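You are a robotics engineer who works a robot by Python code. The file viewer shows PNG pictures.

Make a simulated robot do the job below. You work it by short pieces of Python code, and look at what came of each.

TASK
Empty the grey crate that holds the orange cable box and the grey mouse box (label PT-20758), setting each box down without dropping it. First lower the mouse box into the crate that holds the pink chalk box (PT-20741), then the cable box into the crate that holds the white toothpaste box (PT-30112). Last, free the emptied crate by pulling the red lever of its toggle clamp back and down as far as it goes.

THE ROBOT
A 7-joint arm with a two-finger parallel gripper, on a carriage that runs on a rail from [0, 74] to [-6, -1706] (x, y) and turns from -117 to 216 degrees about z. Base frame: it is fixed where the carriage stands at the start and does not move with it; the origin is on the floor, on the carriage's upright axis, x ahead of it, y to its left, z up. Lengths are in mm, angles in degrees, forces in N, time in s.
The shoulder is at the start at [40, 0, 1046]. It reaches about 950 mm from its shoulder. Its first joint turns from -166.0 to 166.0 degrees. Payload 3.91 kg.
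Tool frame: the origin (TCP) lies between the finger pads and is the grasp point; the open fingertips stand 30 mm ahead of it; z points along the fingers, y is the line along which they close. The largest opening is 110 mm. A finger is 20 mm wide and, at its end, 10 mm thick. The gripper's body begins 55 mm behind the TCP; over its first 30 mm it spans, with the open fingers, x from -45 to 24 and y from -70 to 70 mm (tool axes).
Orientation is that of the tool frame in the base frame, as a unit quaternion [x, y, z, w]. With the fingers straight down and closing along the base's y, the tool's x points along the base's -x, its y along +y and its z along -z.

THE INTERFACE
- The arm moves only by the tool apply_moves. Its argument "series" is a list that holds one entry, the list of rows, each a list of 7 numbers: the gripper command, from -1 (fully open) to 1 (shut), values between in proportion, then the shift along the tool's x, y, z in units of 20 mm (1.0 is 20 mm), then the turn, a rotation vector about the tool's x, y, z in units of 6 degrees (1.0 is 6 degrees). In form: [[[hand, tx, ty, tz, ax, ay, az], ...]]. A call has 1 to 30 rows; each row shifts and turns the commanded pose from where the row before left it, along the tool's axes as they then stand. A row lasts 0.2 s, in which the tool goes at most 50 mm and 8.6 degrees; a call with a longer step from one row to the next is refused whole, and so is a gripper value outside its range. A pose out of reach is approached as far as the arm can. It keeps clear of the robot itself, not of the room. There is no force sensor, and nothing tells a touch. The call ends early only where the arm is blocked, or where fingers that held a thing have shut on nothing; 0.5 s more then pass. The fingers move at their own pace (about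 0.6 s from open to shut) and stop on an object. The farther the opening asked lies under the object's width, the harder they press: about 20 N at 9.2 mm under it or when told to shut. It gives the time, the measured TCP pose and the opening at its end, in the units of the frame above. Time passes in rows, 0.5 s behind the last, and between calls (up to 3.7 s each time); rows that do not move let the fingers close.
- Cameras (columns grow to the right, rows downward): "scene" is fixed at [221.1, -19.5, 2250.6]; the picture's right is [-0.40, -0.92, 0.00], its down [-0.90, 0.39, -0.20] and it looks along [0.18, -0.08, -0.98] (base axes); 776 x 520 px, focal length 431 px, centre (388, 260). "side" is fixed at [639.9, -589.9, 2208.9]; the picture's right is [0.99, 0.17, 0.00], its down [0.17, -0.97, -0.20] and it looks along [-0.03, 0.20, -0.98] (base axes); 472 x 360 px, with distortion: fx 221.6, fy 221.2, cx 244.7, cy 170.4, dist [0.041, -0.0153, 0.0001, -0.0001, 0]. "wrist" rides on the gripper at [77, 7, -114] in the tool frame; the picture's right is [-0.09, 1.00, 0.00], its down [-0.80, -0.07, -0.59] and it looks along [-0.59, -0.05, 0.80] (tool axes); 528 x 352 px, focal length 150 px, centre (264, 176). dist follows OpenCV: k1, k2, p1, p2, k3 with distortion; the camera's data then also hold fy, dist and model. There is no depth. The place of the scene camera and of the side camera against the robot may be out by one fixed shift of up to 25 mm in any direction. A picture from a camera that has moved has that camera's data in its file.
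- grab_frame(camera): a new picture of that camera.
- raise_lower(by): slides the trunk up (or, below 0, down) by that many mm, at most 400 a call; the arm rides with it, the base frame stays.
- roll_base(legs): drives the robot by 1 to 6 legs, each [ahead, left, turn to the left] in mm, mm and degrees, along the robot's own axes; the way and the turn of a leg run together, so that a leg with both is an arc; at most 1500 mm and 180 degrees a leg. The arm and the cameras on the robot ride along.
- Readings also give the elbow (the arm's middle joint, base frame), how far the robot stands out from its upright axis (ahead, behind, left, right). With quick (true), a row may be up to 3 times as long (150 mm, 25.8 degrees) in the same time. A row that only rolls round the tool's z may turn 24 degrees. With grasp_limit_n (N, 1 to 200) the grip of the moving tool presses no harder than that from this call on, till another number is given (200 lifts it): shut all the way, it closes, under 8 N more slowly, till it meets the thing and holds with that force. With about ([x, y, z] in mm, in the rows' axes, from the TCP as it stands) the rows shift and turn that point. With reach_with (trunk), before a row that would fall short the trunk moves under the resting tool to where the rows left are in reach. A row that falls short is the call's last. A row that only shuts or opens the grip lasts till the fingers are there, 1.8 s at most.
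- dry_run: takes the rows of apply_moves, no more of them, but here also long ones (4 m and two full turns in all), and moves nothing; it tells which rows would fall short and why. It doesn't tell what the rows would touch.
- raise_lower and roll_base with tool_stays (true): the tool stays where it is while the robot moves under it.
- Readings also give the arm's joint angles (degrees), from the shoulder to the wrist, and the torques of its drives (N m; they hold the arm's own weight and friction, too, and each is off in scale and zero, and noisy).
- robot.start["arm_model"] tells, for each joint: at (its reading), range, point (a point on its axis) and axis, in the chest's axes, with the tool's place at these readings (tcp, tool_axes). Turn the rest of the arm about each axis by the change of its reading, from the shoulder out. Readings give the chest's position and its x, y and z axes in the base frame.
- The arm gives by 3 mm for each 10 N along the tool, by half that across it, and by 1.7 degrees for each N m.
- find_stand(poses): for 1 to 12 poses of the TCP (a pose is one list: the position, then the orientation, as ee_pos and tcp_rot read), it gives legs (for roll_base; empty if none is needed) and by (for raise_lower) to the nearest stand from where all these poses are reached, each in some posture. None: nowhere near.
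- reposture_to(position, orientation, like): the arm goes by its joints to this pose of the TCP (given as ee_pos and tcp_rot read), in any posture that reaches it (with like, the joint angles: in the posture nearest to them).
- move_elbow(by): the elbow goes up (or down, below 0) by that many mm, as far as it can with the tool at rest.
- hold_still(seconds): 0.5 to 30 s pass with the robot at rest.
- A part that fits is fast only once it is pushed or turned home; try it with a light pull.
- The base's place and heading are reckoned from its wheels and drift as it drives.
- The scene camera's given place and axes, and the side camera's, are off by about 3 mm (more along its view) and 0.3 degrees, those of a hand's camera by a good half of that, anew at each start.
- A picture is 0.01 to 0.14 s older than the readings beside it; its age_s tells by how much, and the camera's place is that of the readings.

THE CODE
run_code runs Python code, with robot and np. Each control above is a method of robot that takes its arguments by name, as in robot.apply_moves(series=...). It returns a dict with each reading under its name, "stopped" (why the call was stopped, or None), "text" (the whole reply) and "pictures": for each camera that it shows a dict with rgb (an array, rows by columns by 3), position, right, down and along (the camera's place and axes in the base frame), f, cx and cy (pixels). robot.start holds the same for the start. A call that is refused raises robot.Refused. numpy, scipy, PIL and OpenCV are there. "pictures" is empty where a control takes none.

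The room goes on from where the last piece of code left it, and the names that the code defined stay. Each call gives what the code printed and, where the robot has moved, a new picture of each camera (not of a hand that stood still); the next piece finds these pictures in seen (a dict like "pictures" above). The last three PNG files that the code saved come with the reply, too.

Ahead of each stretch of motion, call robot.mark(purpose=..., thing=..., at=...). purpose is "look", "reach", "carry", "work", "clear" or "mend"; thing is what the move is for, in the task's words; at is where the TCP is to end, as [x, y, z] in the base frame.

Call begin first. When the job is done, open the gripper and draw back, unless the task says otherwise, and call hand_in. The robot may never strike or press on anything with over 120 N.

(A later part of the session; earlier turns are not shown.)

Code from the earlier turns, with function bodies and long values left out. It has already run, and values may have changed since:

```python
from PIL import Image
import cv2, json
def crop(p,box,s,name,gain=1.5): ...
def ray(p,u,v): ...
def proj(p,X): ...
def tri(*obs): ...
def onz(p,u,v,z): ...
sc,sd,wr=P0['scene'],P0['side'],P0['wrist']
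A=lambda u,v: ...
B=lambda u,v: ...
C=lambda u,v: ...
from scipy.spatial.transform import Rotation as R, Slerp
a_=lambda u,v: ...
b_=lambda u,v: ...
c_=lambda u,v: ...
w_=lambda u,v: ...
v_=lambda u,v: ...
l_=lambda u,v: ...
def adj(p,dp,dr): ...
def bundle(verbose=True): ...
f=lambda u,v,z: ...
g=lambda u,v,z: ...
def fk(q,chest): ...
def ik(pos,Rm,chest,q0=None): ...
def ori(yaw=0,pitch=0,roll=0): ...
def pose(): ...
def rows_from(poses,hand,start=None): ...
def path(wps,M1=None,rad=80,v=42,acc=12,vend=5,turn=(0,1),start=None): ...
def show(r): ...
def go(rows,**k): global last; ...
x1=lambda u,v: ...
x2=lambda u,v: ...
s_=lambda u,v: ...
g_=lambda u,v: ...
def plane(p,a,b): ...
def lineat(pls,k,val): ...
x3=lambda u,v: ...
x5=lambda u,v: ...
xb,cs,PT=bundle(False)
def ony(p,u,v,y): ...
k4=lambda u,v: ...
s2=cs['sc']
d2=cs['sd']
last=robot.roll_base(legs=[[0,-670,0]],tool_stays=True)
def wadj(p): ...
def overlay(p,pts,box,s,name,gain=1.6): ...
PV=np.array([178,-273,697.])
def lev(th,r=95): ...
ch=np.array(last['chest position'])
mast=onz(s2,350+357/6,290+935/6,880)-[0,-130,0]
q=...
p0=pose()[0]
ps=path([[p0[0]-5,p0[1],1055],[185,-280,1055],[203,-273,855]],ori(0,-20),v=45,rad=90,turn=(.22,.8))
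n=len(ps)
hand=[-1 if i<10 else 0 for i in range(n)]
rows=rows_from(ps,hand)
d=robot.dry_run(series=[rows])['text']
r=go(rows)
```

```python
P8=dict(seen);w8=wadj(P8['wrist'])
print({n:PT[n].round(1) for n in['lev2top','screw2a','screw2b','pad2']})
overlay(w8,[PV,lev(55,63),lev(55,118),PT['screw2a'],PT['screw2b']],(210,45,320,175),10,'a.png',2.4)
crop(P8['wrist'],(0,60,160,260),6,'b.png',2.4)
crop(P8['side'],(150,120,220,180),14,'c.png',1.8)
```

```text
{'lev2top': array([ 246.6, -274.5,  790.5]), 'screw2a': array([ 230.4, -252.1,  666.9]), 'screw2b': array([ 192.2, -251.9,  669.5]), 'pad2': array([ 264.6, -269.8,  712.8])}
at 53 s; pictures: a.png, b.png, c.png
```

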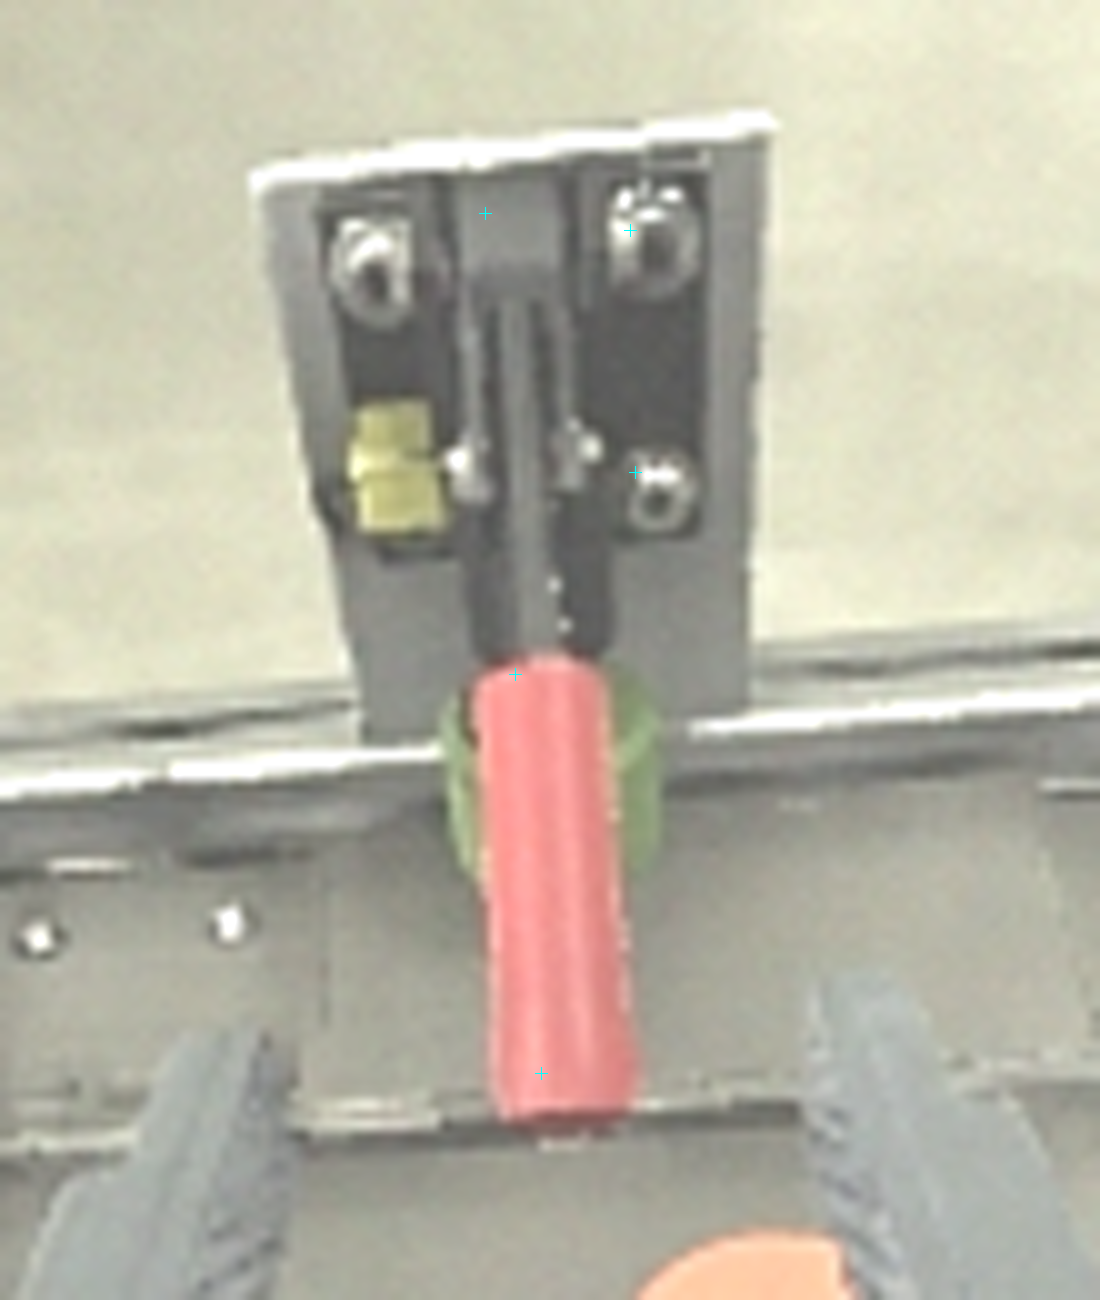

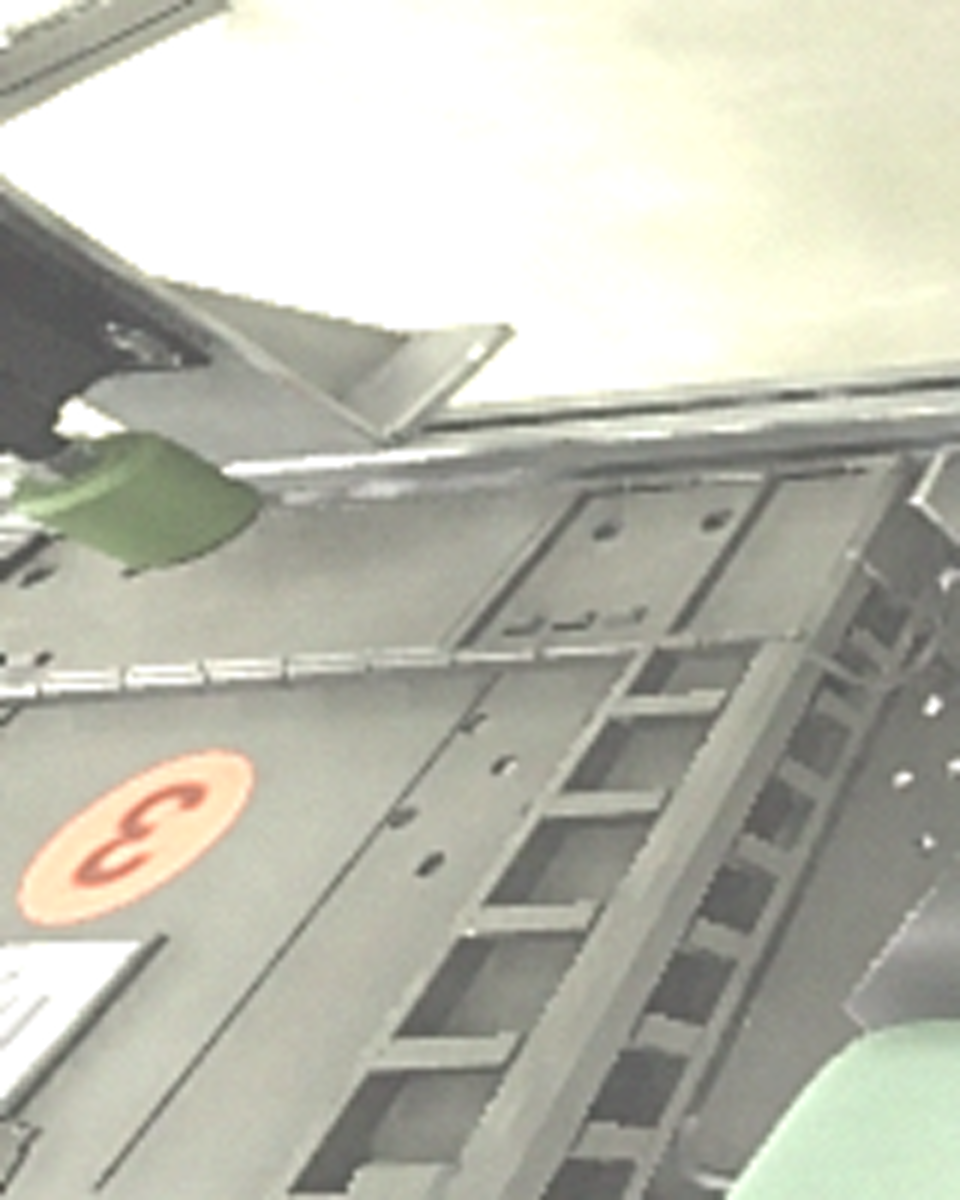

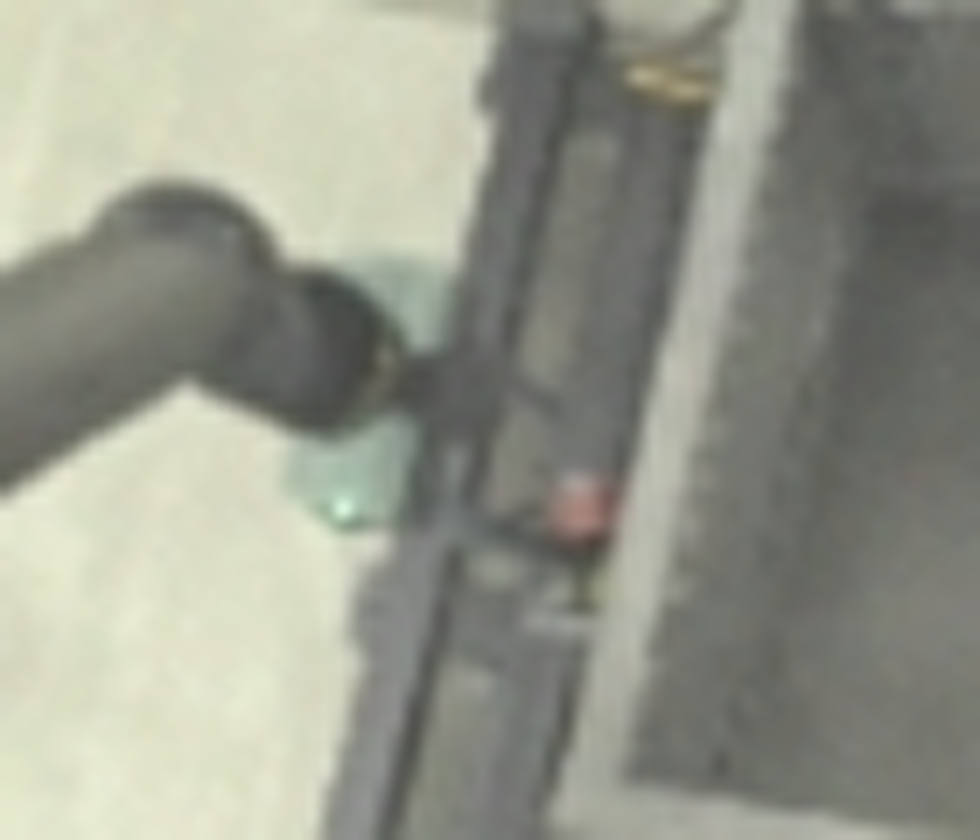

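```python
e8=lambda u,v:(210+u/10,45+v/10)
for z in(665,669,673,677): print(z,[onz(w8,*e8(*q),z) for q in[(652,245),(378,272),(660,495)]])
for z in(788,792,796,800): print('end',onz(w8,*e8(566,1120),z))
for z in(744,748,752): print('start',onz(w8,*e8(541,690),z))
for z in(724,728,732): print('link',onz(w8,*e8(523,462),z))
for z in(696,700,704): print('piv',onz(w8,*e8(512,262),z))
for nm,q in[('sc end',(s2,*l_(462,415)[1:])),('sc start',(s2,*l_(487,590)[1:])),('w0 end',(cs['w0'],1081/6,268/6)),('w1 end',(cs['w1'],*x1(775,160)[1:]))]):
    print(nm,onz(*q,795 if 'end' in nm else 748))
k3=lambda u,v:(15+u/16,25+v/16)
print('scr3',onz(cs['w0'],*k3(752,298),669),onz(cs['w0'],*k3(898,518),669))
for y3 in(-756,-759,-762):
  print(y3,[ony(cs['w0'],*k3(*q),y3+dy) for q,dy in[((503,205),13),((418,305),10),((330,392),0),((195,615),0)]])
print('pad axis',ony(cs['w0'],*k3(795,715),-759))
```

```text
Traceback (most recent call last):
  File "code26", line 8
    for nm,q in[('sc end',(s2,*l_(462,415)[1:])),('sc start',(s2,*l_(487,590)[1:])),('w0 end',(cs['w0'],1081/6,268/6)),('w1 end',(cs['w1'],*x1(775,160)[1:]))]):
                                                                                                                                                              ^
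SyntaxError: unmatched ')'
at 53 s; pictures: none, as the robot has not moved
```

```python
e8=lambda u,v:(210+u/10,45+v/10)
for z in(665,669,673,677): print(z,[onz(w8,*e8(*q),z) for q in[(652,245),(378,272),(660,495)]])
for z in(788,792,796,800): print('end',onz(w8,*e8(566,1120),z))
for z in(744,748,752): print('start',onz(w8,*e8(541,690),z))
for z in(724,728,732): print('link',onz(w8,*e8(523,462),z))
for z in(696,700,704): print('piv',onz(w8,*e8(512,262),z))
for nm,q in[('sc end',(s2,*l_(462,415)[1:])),('sc start',(s2,*l_(487,590)[1:])),('w0 end',(cs['w0'],1081/6,268/6)),('w1 end',(cs['w1'],*x1(775,160)[1:]))]:
    print(nm,onz(*q,795 if 'end' in nm else 748))
k3=lambda u,v:(15+u/16,25+v/16)
print('scr3',onz(cs['w0'],*k3(752,298),669),onz(cs['w0'],*k3(898,518),669))
for y3 in(-756,-759,-762):
  print(y3,[ony(cs['w0'],*k3(*q),y3+dy) for q,dy in[((503,205),13),((418,305),10),((330,392),0),((195,615),0)]])
print('pad axis',ony(cs['w0'],*k3(795,715),-759))
```

```text
665 [array([ 196.3, -248.4,  665. ]), array([ 196.1, -292.2,  665. ]), array([ 235.8, -247.8,  665. ])]
669 [array([ 194.7, -248.7,  669. ]), array([ 194.6, -291.8,  669. ]), array([ 233.7, -248. ,  669. ])]
673 [array([ 193.2, -248.9,  673. ]), array([ 193. , -291.3,  673. ]), array([ 231.6, -248.2,  673. ])]
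677 [array([ 191.6, -249.1,  677. ]), array([ 191.5, -290.9,  677. ]), array([ 229.4, -248.5,  677. ])]
end [ 262.3 -270.5  788. ]
end [ 257.7 -270.3  792. ]
end [ 253.1 -270.2  796. ]
end [ 248.5 -270.   800. ]
start [ 219.9 -269.8  744. ]
start [ 217.2 -269.7  748. ]
start [ 214.5 -269.6  752. ]
link [ 198.1 -270.1  724. ]
link [ 196. -270.  728.]
link [ 194.  -269.8  732. ]
piv [ 184.6 -269.9  696. ]
piv [ 183.  -269.8  700. ]
piv [ 181.5 -269.7  704. ]
sc end [ 246.8 -274.2  795. ]
sc start [ 211.1 -270.8  748. ]
w0 end [ 246.8 -272.5  795. ]
w1 end [ 247.3 -273.5  795. ]
scr3 [ 190.9 -739.6  669. ] [ 229.2 -740.   669. ]
-756 [array([ 179.1, -743. ,  703.9]), array([ 196.6, -746. ,  730.6]), array([ 210.4, -756. ,  748.9]), array([ 246.4, -756. ,  799.3])]
-759 [array([ 178.5, -746. ,  701.1]), array([ 196.1, -749. ,  727.9]), array([ 209.9, -759. ,  746.3]), array([ 246.1, -759. ,  796.9])]
-762 [array([ 177.9, -749. ,  698.2]), array([ 195.6, -752. ,  725.2]), array([ 209.5, -762. ,  743.7]), array([ 245.8, -762. ,  794.5])]
pad axis [ 263.9 -759.   703.4]
at 53 s; pictures: none, as the robot has not moved
```

```python
PV=np.array([182,-270,701.]);RG=92
robot.mark(purpose='reach',thing='red lever of the toggle clamp',at=[float(v) for v in lev(55,RG).round()])
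rows=rows_from(path([lev(55,RG)],ori(0,-20),v=25,turn=(0,.5)),0)+[[1,0,0,0,0,0,0]]
r=go(rows)
```

```text
{'stopped': None, 'time_s': 54.9, 'ee_pos': [234.6, -270.2, 777.3], 'tcp_rot': [-0.001, 0.985, 0.002, 0.172], 'width': 18.4, 'joint angles': [-76.9, 50.7, -0.9, 98.1, -37.4, 31.7, 108.5], 'joint torques': [0.24, -21.98, -0.73, -4.5, -0.3, 0.07, -0.05], 'elbow': [107.7, -483.0, 1256.9], 'robot x, y, heading': [-1.3, -790.5, 0.1], 'chest position': [-2.8, -793.0, 1045.5]}
at 55 s; pictures: scene, wrist, side
```

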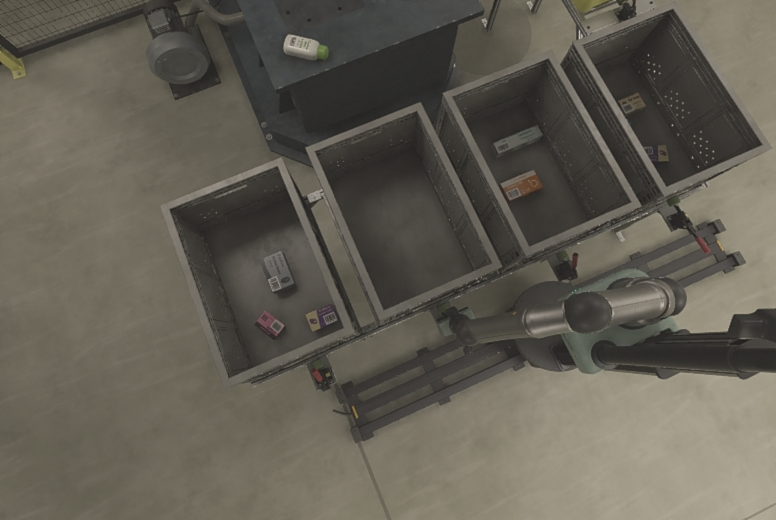

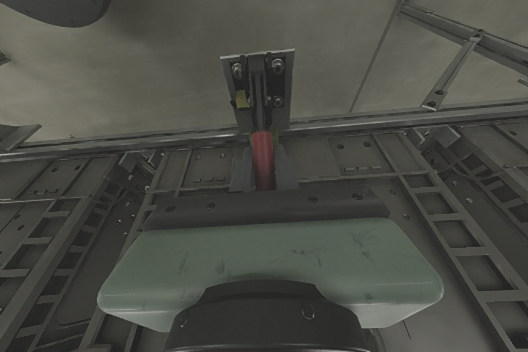

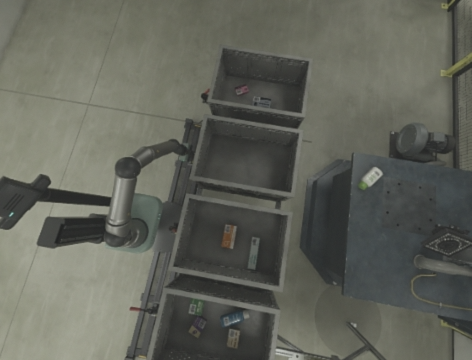

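```python
P9=dict(seen)
robot.mark(purpose='work',thing='red lever of the toggle clamp',at=[float(v) for v in lev(171,RG).round()])
pit=lambda t:float(np.interp(t,[55,78,88,100,180],[-20,-43,-48,-50,-50]))
ths=[57,60,63.5,67.5,72,77,82,87,92,96.5,100]
rows=rows_from([(lev(t,RG),ori(0,pit(t))) for t in ths],1)
d=robot.dry_run(series=[rows])['text'];print(d)
assert 'every row is in reach' in d
r=go(rows);print(lev(100,RG))
```

```text
every row is in reach
{'stopped': None, 'time_s': 57.9, 'ee_pos': [166.8, -270.6, 792.3], 'tcp_rot': [0.003, 0.903, -0.002, 0.429], 'width': 18.2, 'joint angles': [-101.4, 56.3, -10.9, 98.9, -59.7, 50.1, 145.1], 'joint torques': [-2.47, -21.12, 0.57, -4.13, 0.04, -0.5, -0.06], 'elbow': [-18.9, -462.3, 1228.2], 'robot x, y, heading': [-1.3, -790.6, 0.1], 'chest position': [-2.5, -793.9, 1045.8]}
[ 166.02436765 -270.          791.60231328]
at 58 s; pictures: scene, wrist, side
```

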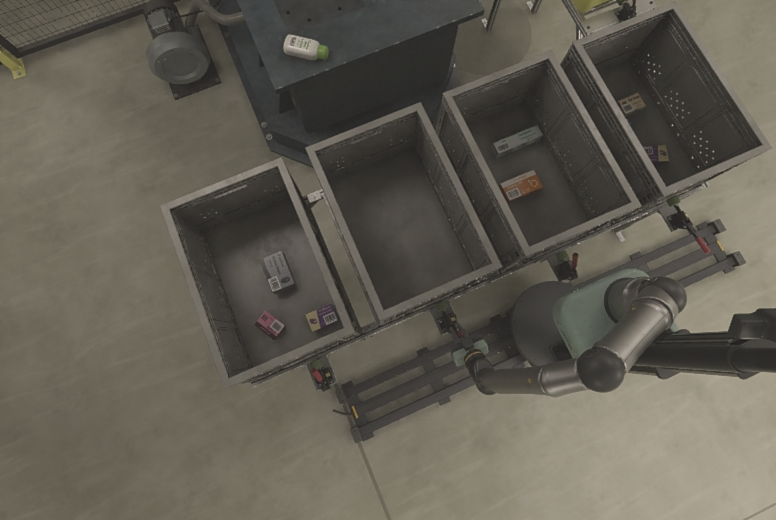

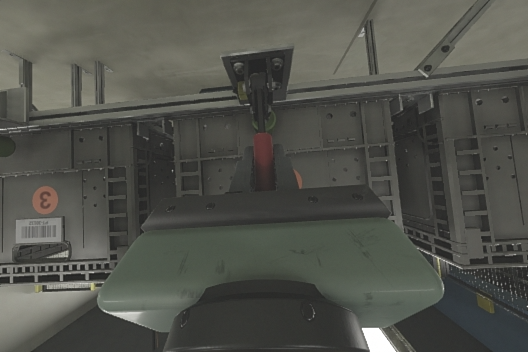

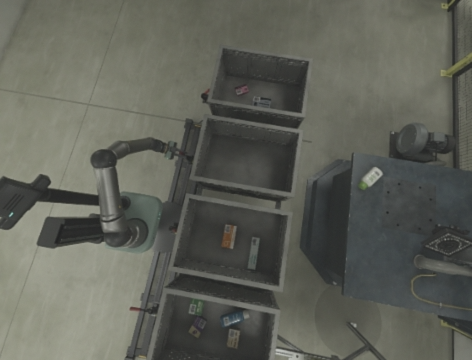

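```python
P10=dict(seen)
overlay(wadj(P9['wrist']),[PV,lev(55,57)],(210,45,320,200),7,'a.png',2.4)
overlay(wadj(P10['wrist']),[PV,lev(100,57)],(210,45,320,200),7,'b.png',2.4)
im=np.hstack([np.array(Image.open('a.png')),np.array(Image.open('b.png'))]);Image.fromarray(im).save('a.png')
crop(P10['wrist'],(0,205,80,260),14,'b.png',1.8);Image.open('b.png').rotate(180).save('b.png')
crop(P10['scene'],(540,260,720,410),6,'c.png',1.8)
q=np.array(last['joint angles']);ch=np.array(last['chest position']);pts=fk(q,ch)[2]
print(min(np.linalg.norm((pts[1]+(pts[3]-pts[1])*t-ch-mast)[:2]) for t in np.linspace(0,1,30)),pts[5])
```

```text
82.53465606964787 [   9.10722133 -270.77143755  920.28577121]
at 58 s; pictures: a.png, b.png, c.png
```

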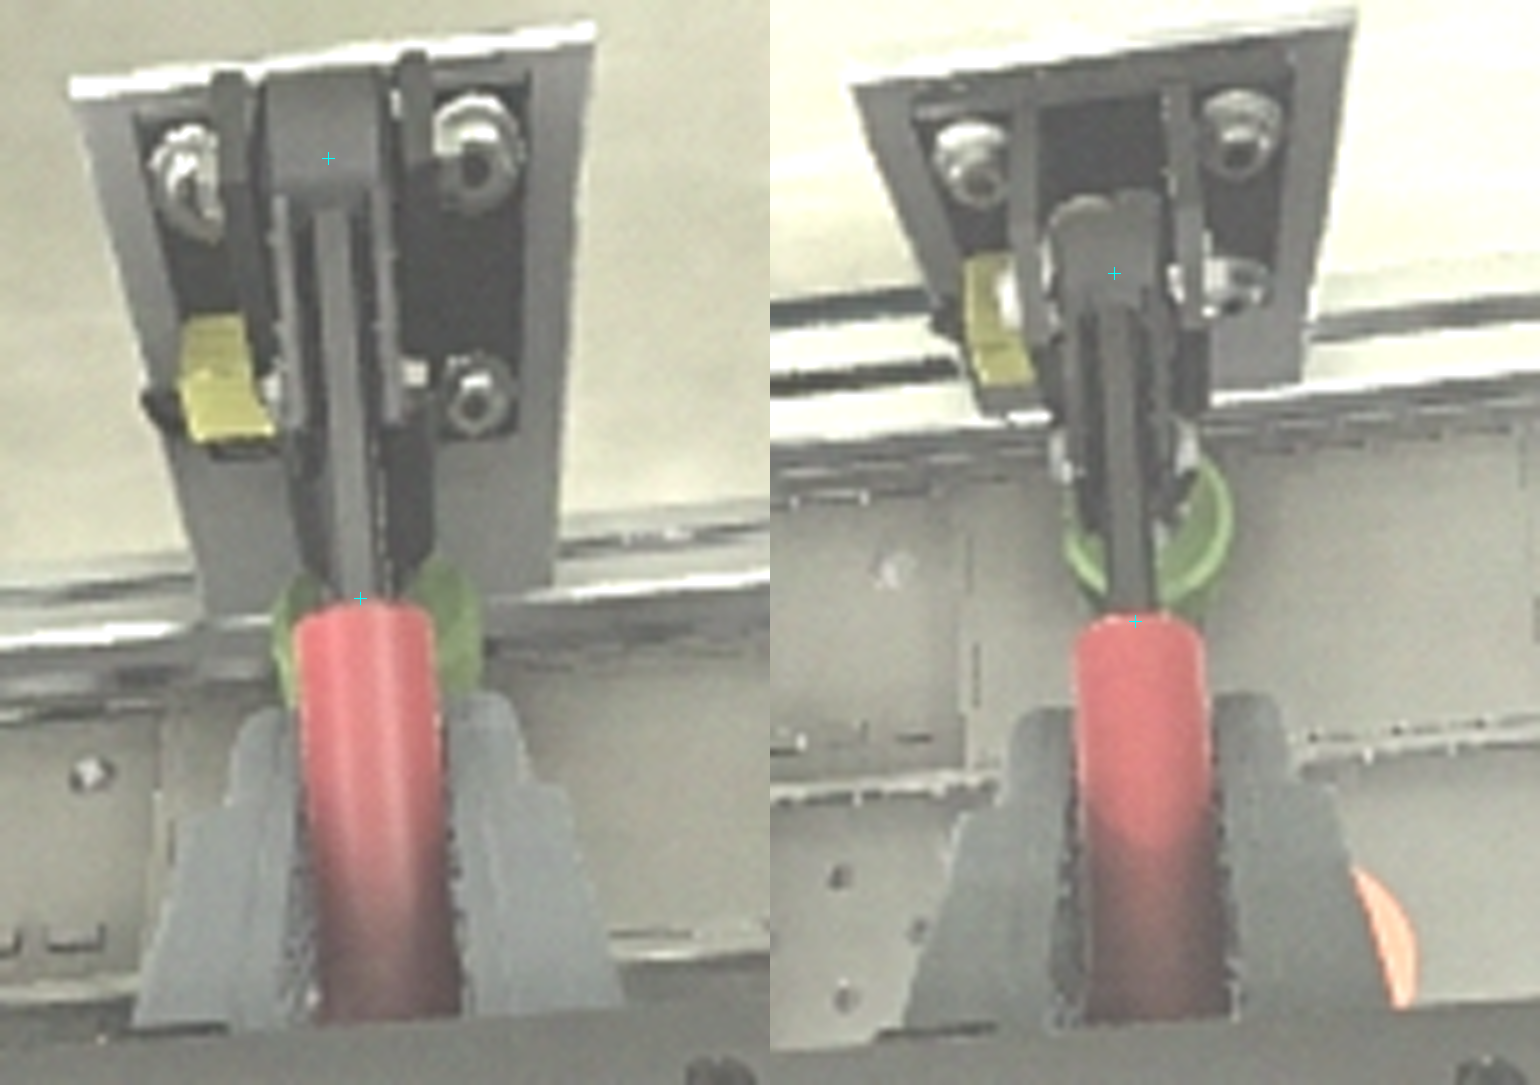

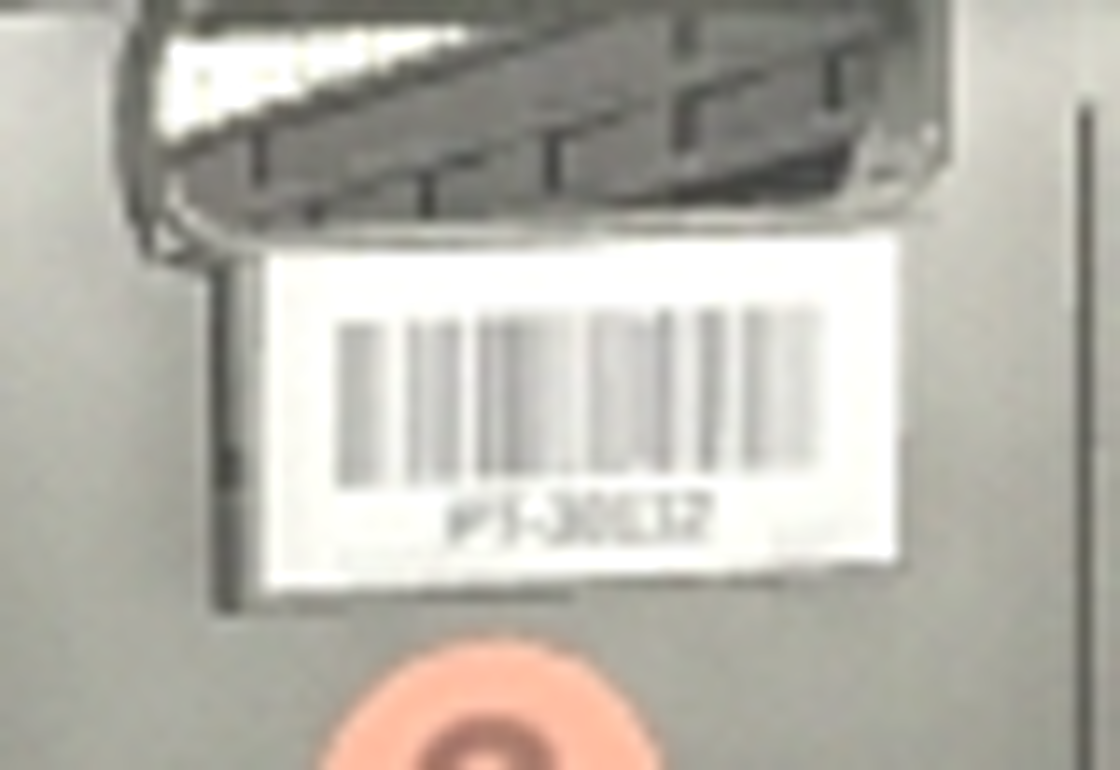

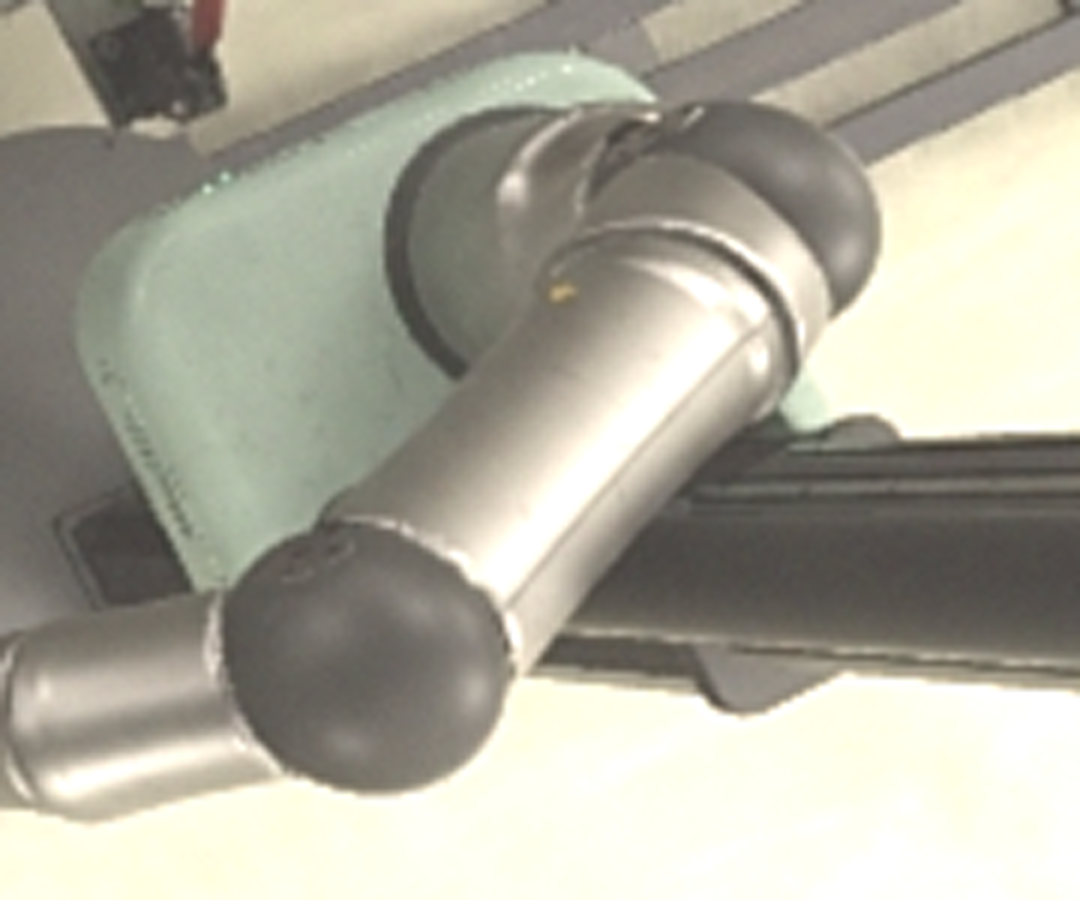

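```python
def pit2(t):
    wx=np.interp(t,[100,172],[9,15]);return -float(np.degrees(np.arcsin((lev(t,RG)[0]-wx)/205)))
ths=[103,107.5,113,119,125,131,137,143,149,154.5,159.5,164,167.5,170,172]
rows=rows_from([(lev(t,RG),ori(0,pit2(t))) for t in ths],1)
d=robot.dry_run(series=[rows])['text'];print(d)
assert 'every row is in reach' in d
r=go(rows);print(lev(172,RG),pit2(172))
```

```text
every row is in reach
{'stopped': None, 'time_s': 61.6, 'ee_pos': [81.7, -270.1, 713.9], 'tcp_rot': [-0.002, 0.982, 0.0, 0.187], 'width': 18.3, 'joint angles': [-90.4, 57.7, 3.7, 98.1, -47.2, 34.6, 134.1], 'joint torques': [5.96, -20.53, -6.0, -3.92, -0.99, 1.31, -0.16], 'elbow': [31.5, -450.7, 1215.7], 'robot x, y, heading': [-1.3, -790.5, 0.1], 'chest position': [-2.3, -792.9, 1046.1]}
[  90.89533768 -270.          713.80392529] -21.729257399095005
at 62 s; pictures: scene, wrist, side
```

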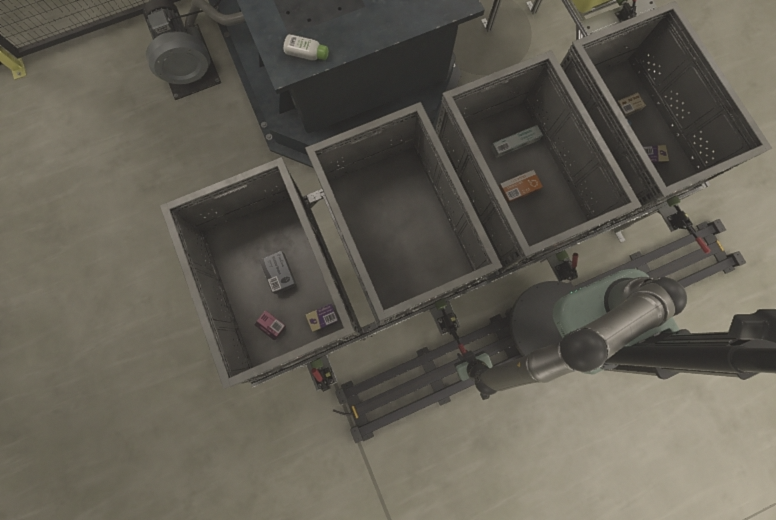

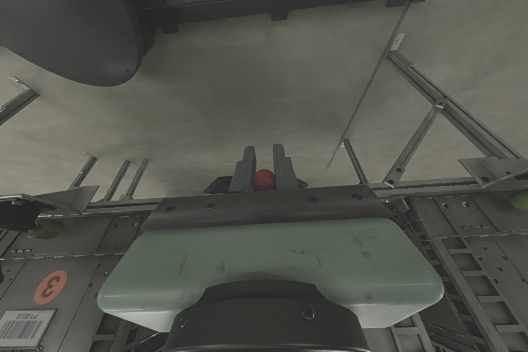

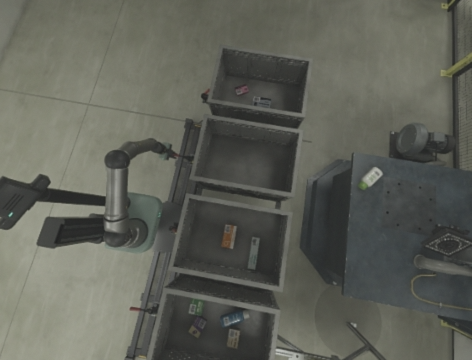

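```python
P11=dict(seen);w11=wadj(P11['wrist'])
overlay(w11,[lev(t,118) for t in(160,165,170,175)],(195,130,335,215),10,'a.png',2.4)
sc11=dict(s2);sc11['rgb']=P11['scene']['rgb'];sd11=dict(d2);sd11['rgb']=P11['side']['rgb']
OFF=np.array([3,3,0.])
overlay(sc11,[lev(t,57)-OFF for t in(150,160,170,180)],(425,295,495,385),12,'b.png',1.8)
overlay(sd11,[lev(t,57)-OFF for t in(150,160,170,180)],(150,135,205,175),20,'c.png',1.8)
def wrench(r,base=None):
    q=np.array(r['joint angles']);ch=np.array(r['chest position']);p,M,_=fk(q,ch);J=[]
    for i in range(7):
        dq=np.zeros(7);dq[i]=.01;p2,M2,_=fk(q+dq,ch)
        J.append(np.r_[(p2-p)/1000,R.from_matrix(M2@M.T).as_rotvec()]/np.radians(.01))
    return np.array(J)
print(wrench(last).round(3))
```

```text
[[ 0.523 -0.046  0.    -0.     0.    -1.   ]
 [ 0.002 -0.332 -0.523 -1.    -0.007  0.   ]
 [-0.56   0.022 -0.042 -0.006  0.845  0.534]
 [ 0.011 -0.499 -0.179 -0.998 -0.041  0.055]
 [-0.078 -0.081 -0.031 -0.067  0.408 -0.91 ]
 [ 0.133 -0.147  0.052 -0.667 -0.697 -0.264]
 [ 0.     0.     0.     0.367  0.002 -0.93 ]]
at 62 s; pictures: a.png, b.png, c.png
```

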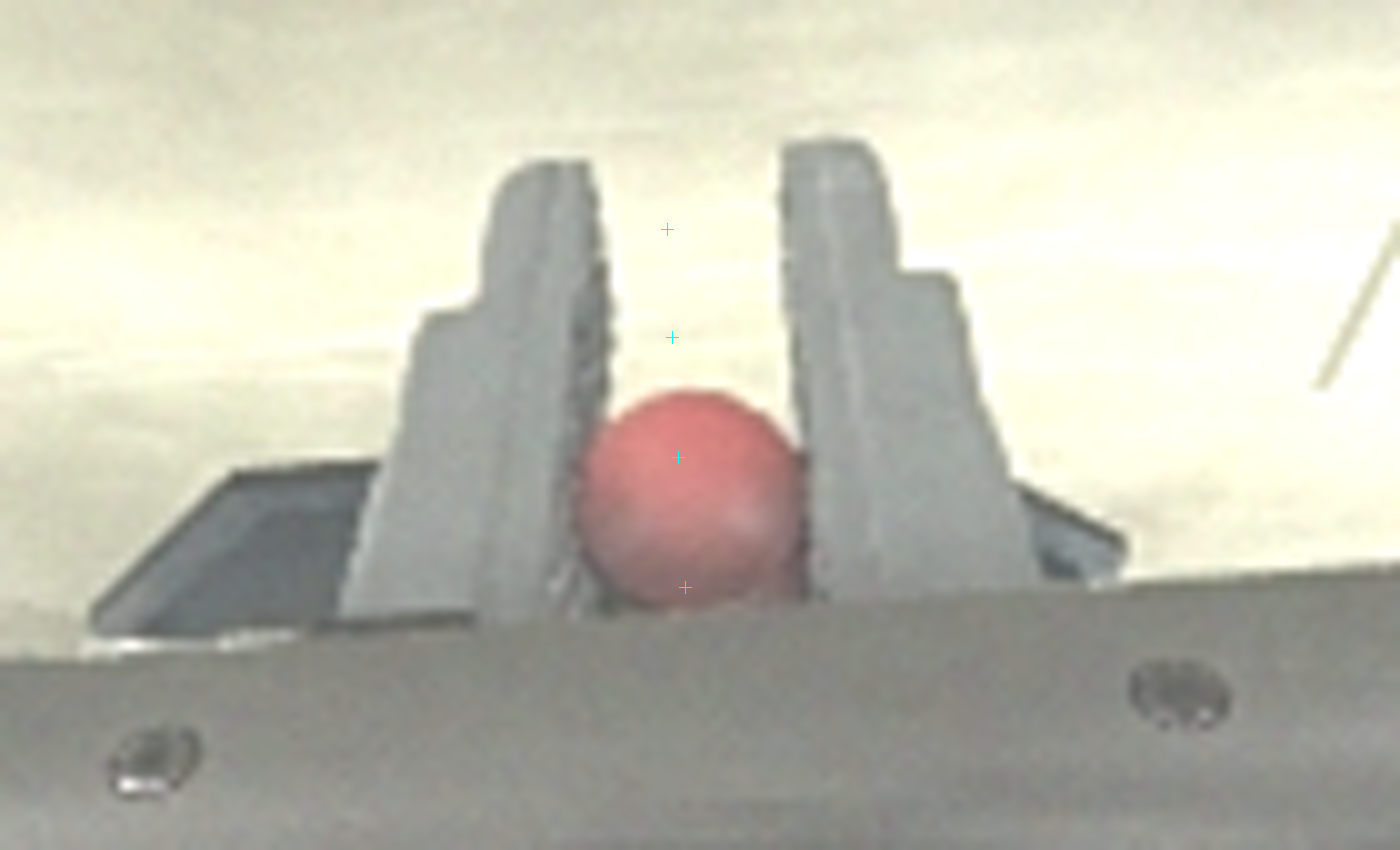

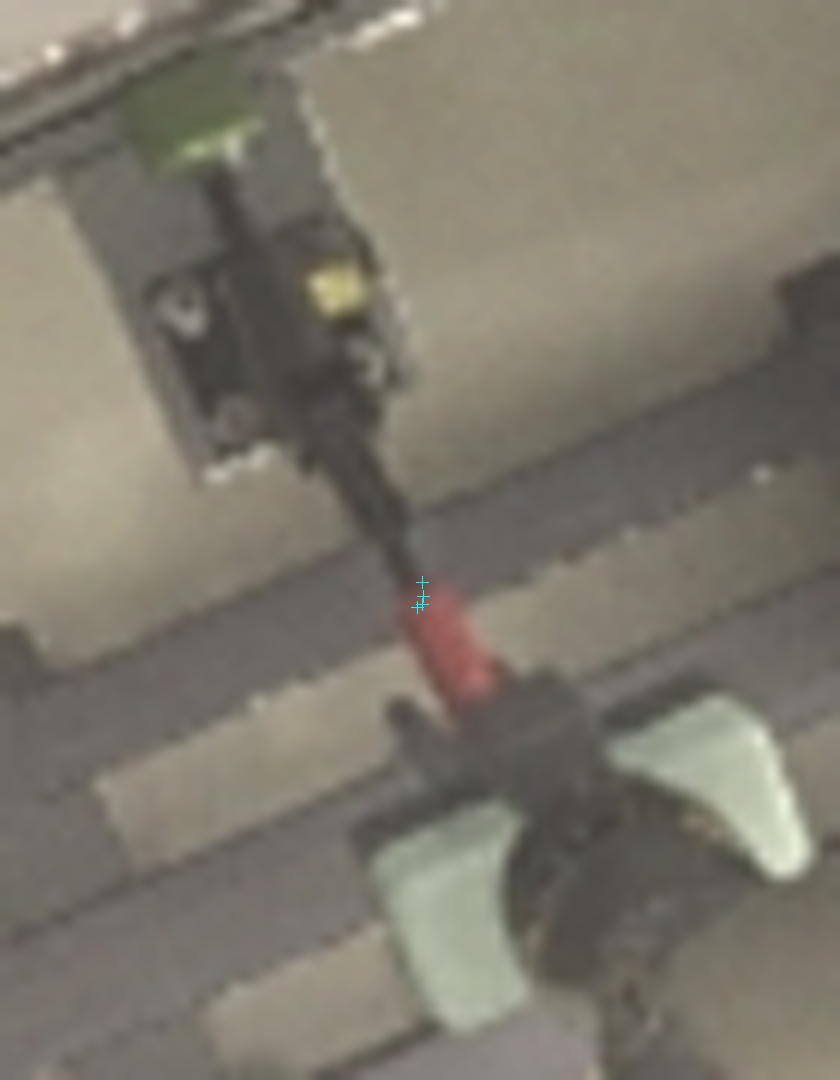

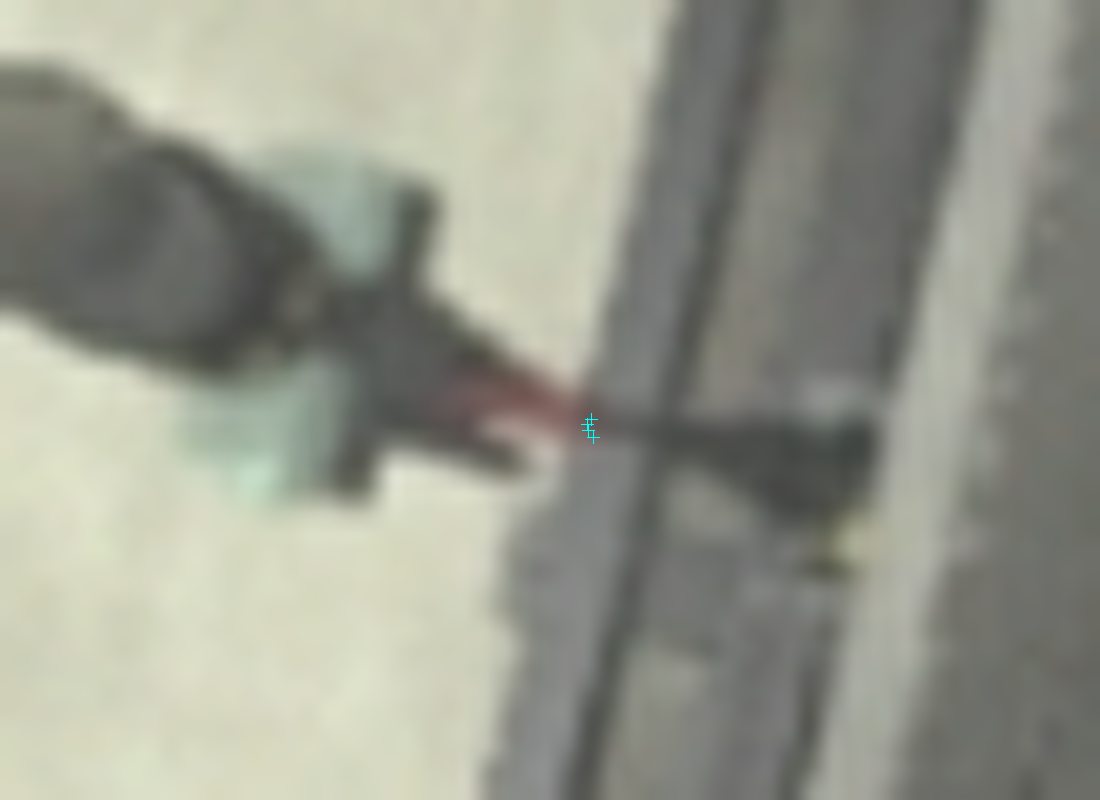

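```python
p,M=pose()
rows=rows_from([(p+np.array([dx,0,dz]),M) for dx,dz in[(-1.2,-3.5),(-2.5,-8),(-3.6,-12),(-4.4,-15.5),(-5,-18.5)]],1)
r=go(rows)
w12=wadj(robot.grab_frame(camera='wrist')['pictures']['wrist'])
overlay(w12,[lev(t,118) for t in(165,170,175,180)],(195,130,335,215),10,'a.png',2.4)
```

```text
{'stopped': None, 'time_s': 62.7, 'ee_pos': [80.1, -270.3, 704.0], 'tcp_rot': [-0.001, 0.983, 0.001, 0.184], 'width': 18.3, 'joint angles': [-90.9, 59.3, 3.3, 97.2, -47.2, 33.8, 134.6], 'joint torques': [2.01, -11.7, -2.09, -1.71, -0.38, -1.17, 0.02], 'elbow': [31.3, -446.4, 1205.7], 'robot x, y, heading': [-1.2, -790.6, 0.1], 'chest position': [-2.9, -794.2, 1046.7]}
at 63 s; pictures: scene, wrist, side, a.png
```

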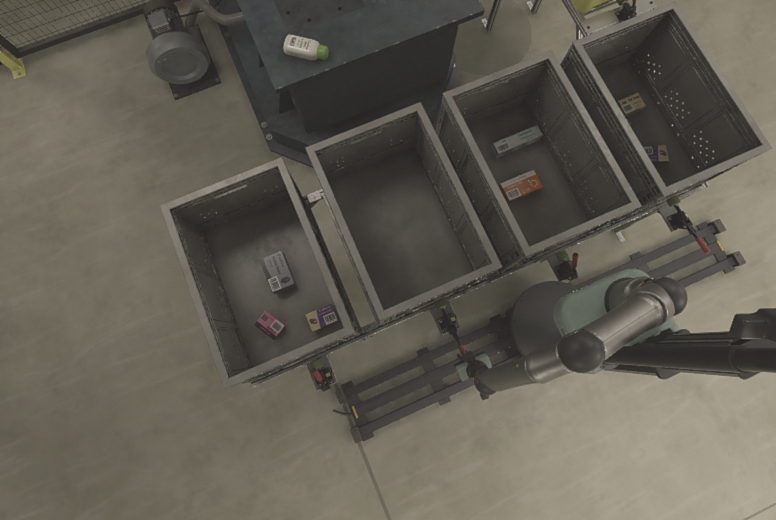

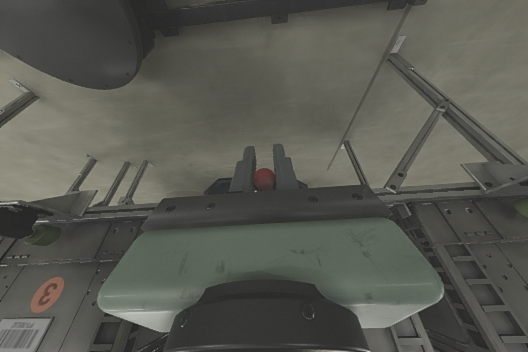

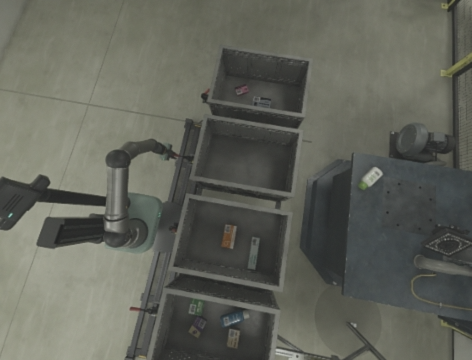

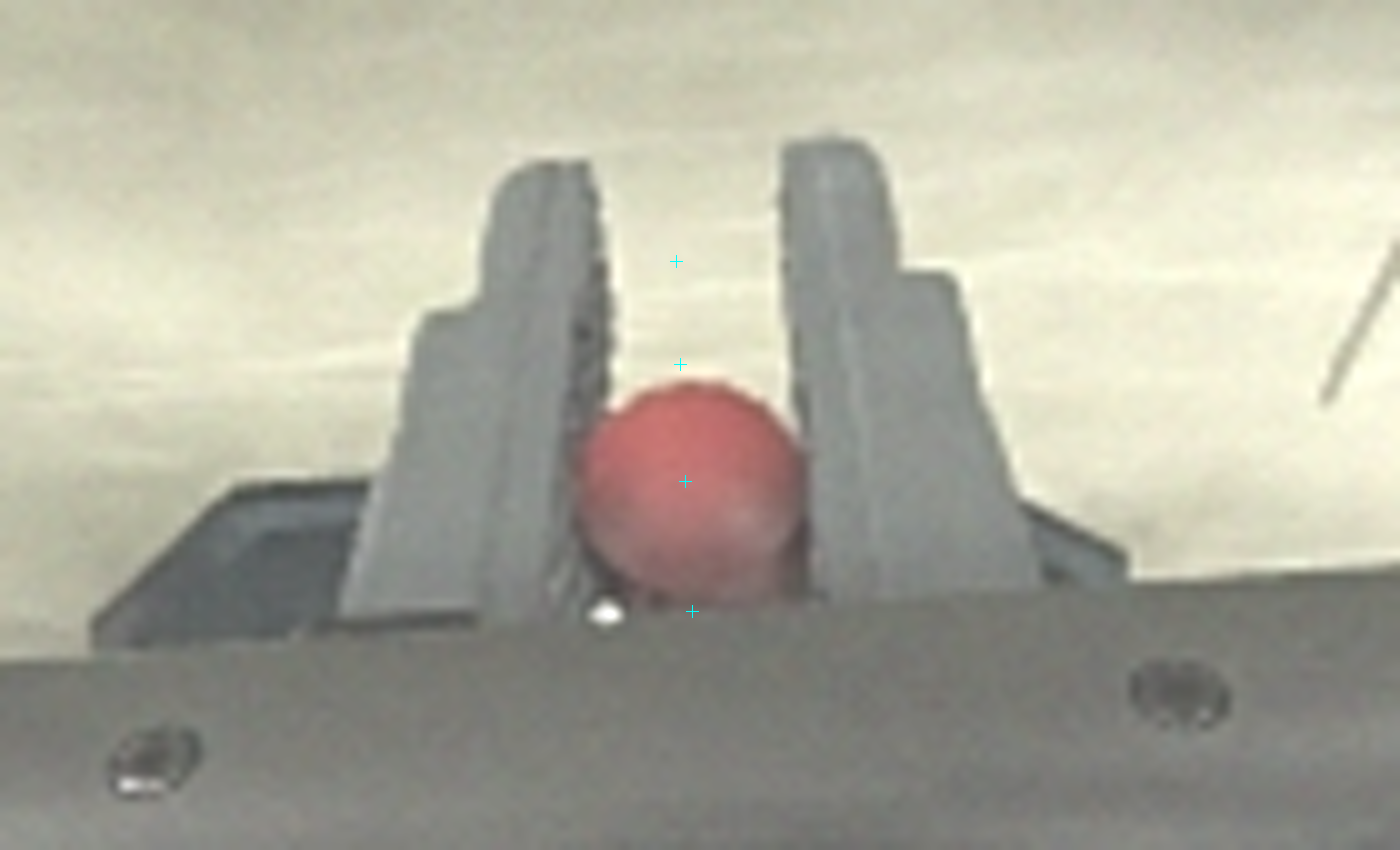

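```python
robot.mark(purpose='clear',thing='red lever of the toggle clamp',at=[100,-270,880])
p,M=pose()
r=go(rows_from([(p+np.array([-2,0,5.]),M)],0)+[[0,0,0,0,0,0,0]])
assert r['width']>45
r=go(rows_from(path([[100,-270,880]],M,v=35),0))
w13=wadj(robot.grab_frame(camera='wrist')['pictures']['wrist'])
overlay(w13,[lev(t,118) for t in(160,165,170,175)]+[PV],(195,30,335,200),7,'a.png',2.4)
s13=robot.grab_frame(camera='scene')['pictures']['scene']
crop(s13,(410,185,740,385),5,'b.png',1.6)
df=np.abs(cv2.GaussianBlur(s13['rgb'],(3,3),0).astype(int)-cv2.GaussianBlur(sc['rgb'],(3,3),0).astype(int))
Image.fromarray(cv2.resize(np.clip(df*5,0,255).astype(np.uint8),None,fx=2,fy=2)).save('c.png')
```

```text
{'stopped': None, 'time_s': 63.3, 'ee_pos': [80.9, -270.0, 699.5], 'tcp_rot': [-0.001, 0.983, 0.001, 0.185], 'width': 55.3, 'joint angles': [-91.1, 59.6, 2.9, 97.3, -47.4, 33.4, 134.9], 'joint torques': [0.19, -22.04, 0.01, -3.33, -0.18, 0.24, -0.05], 'elbow': [27.3, -445.2, 1206.5], 'robot x, y, heading': [-1.2, -790.5, 0.1], 'chest position': [-1.9, -792.1, 1045.9]}
{'stopped': None, 'time_s': 65.4, 'ee_pos': [100.2, -270.6, 879.6], 'tcp_rot': [-0.001, 0.983, 0.001, 0.184], 'width': 55.3, 'joint angles': [-82.8, 38.3, 11.1, 102.5, -39.6, 47.6, 120.7], 'joint torques': [-0.66, -18.79, 0.61, -5.68, -0.35, 0.3, 0.02], 'elbow': [60.1, -529.2, 1323.1], 'robot x, y, heading': [-1.2, -790.5, 0.1], 'chest position': [-2.0, -792.1, 1046.3]}
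at 65 s; pictures: scene, wrist, side, a.png, b.png, c.png
```

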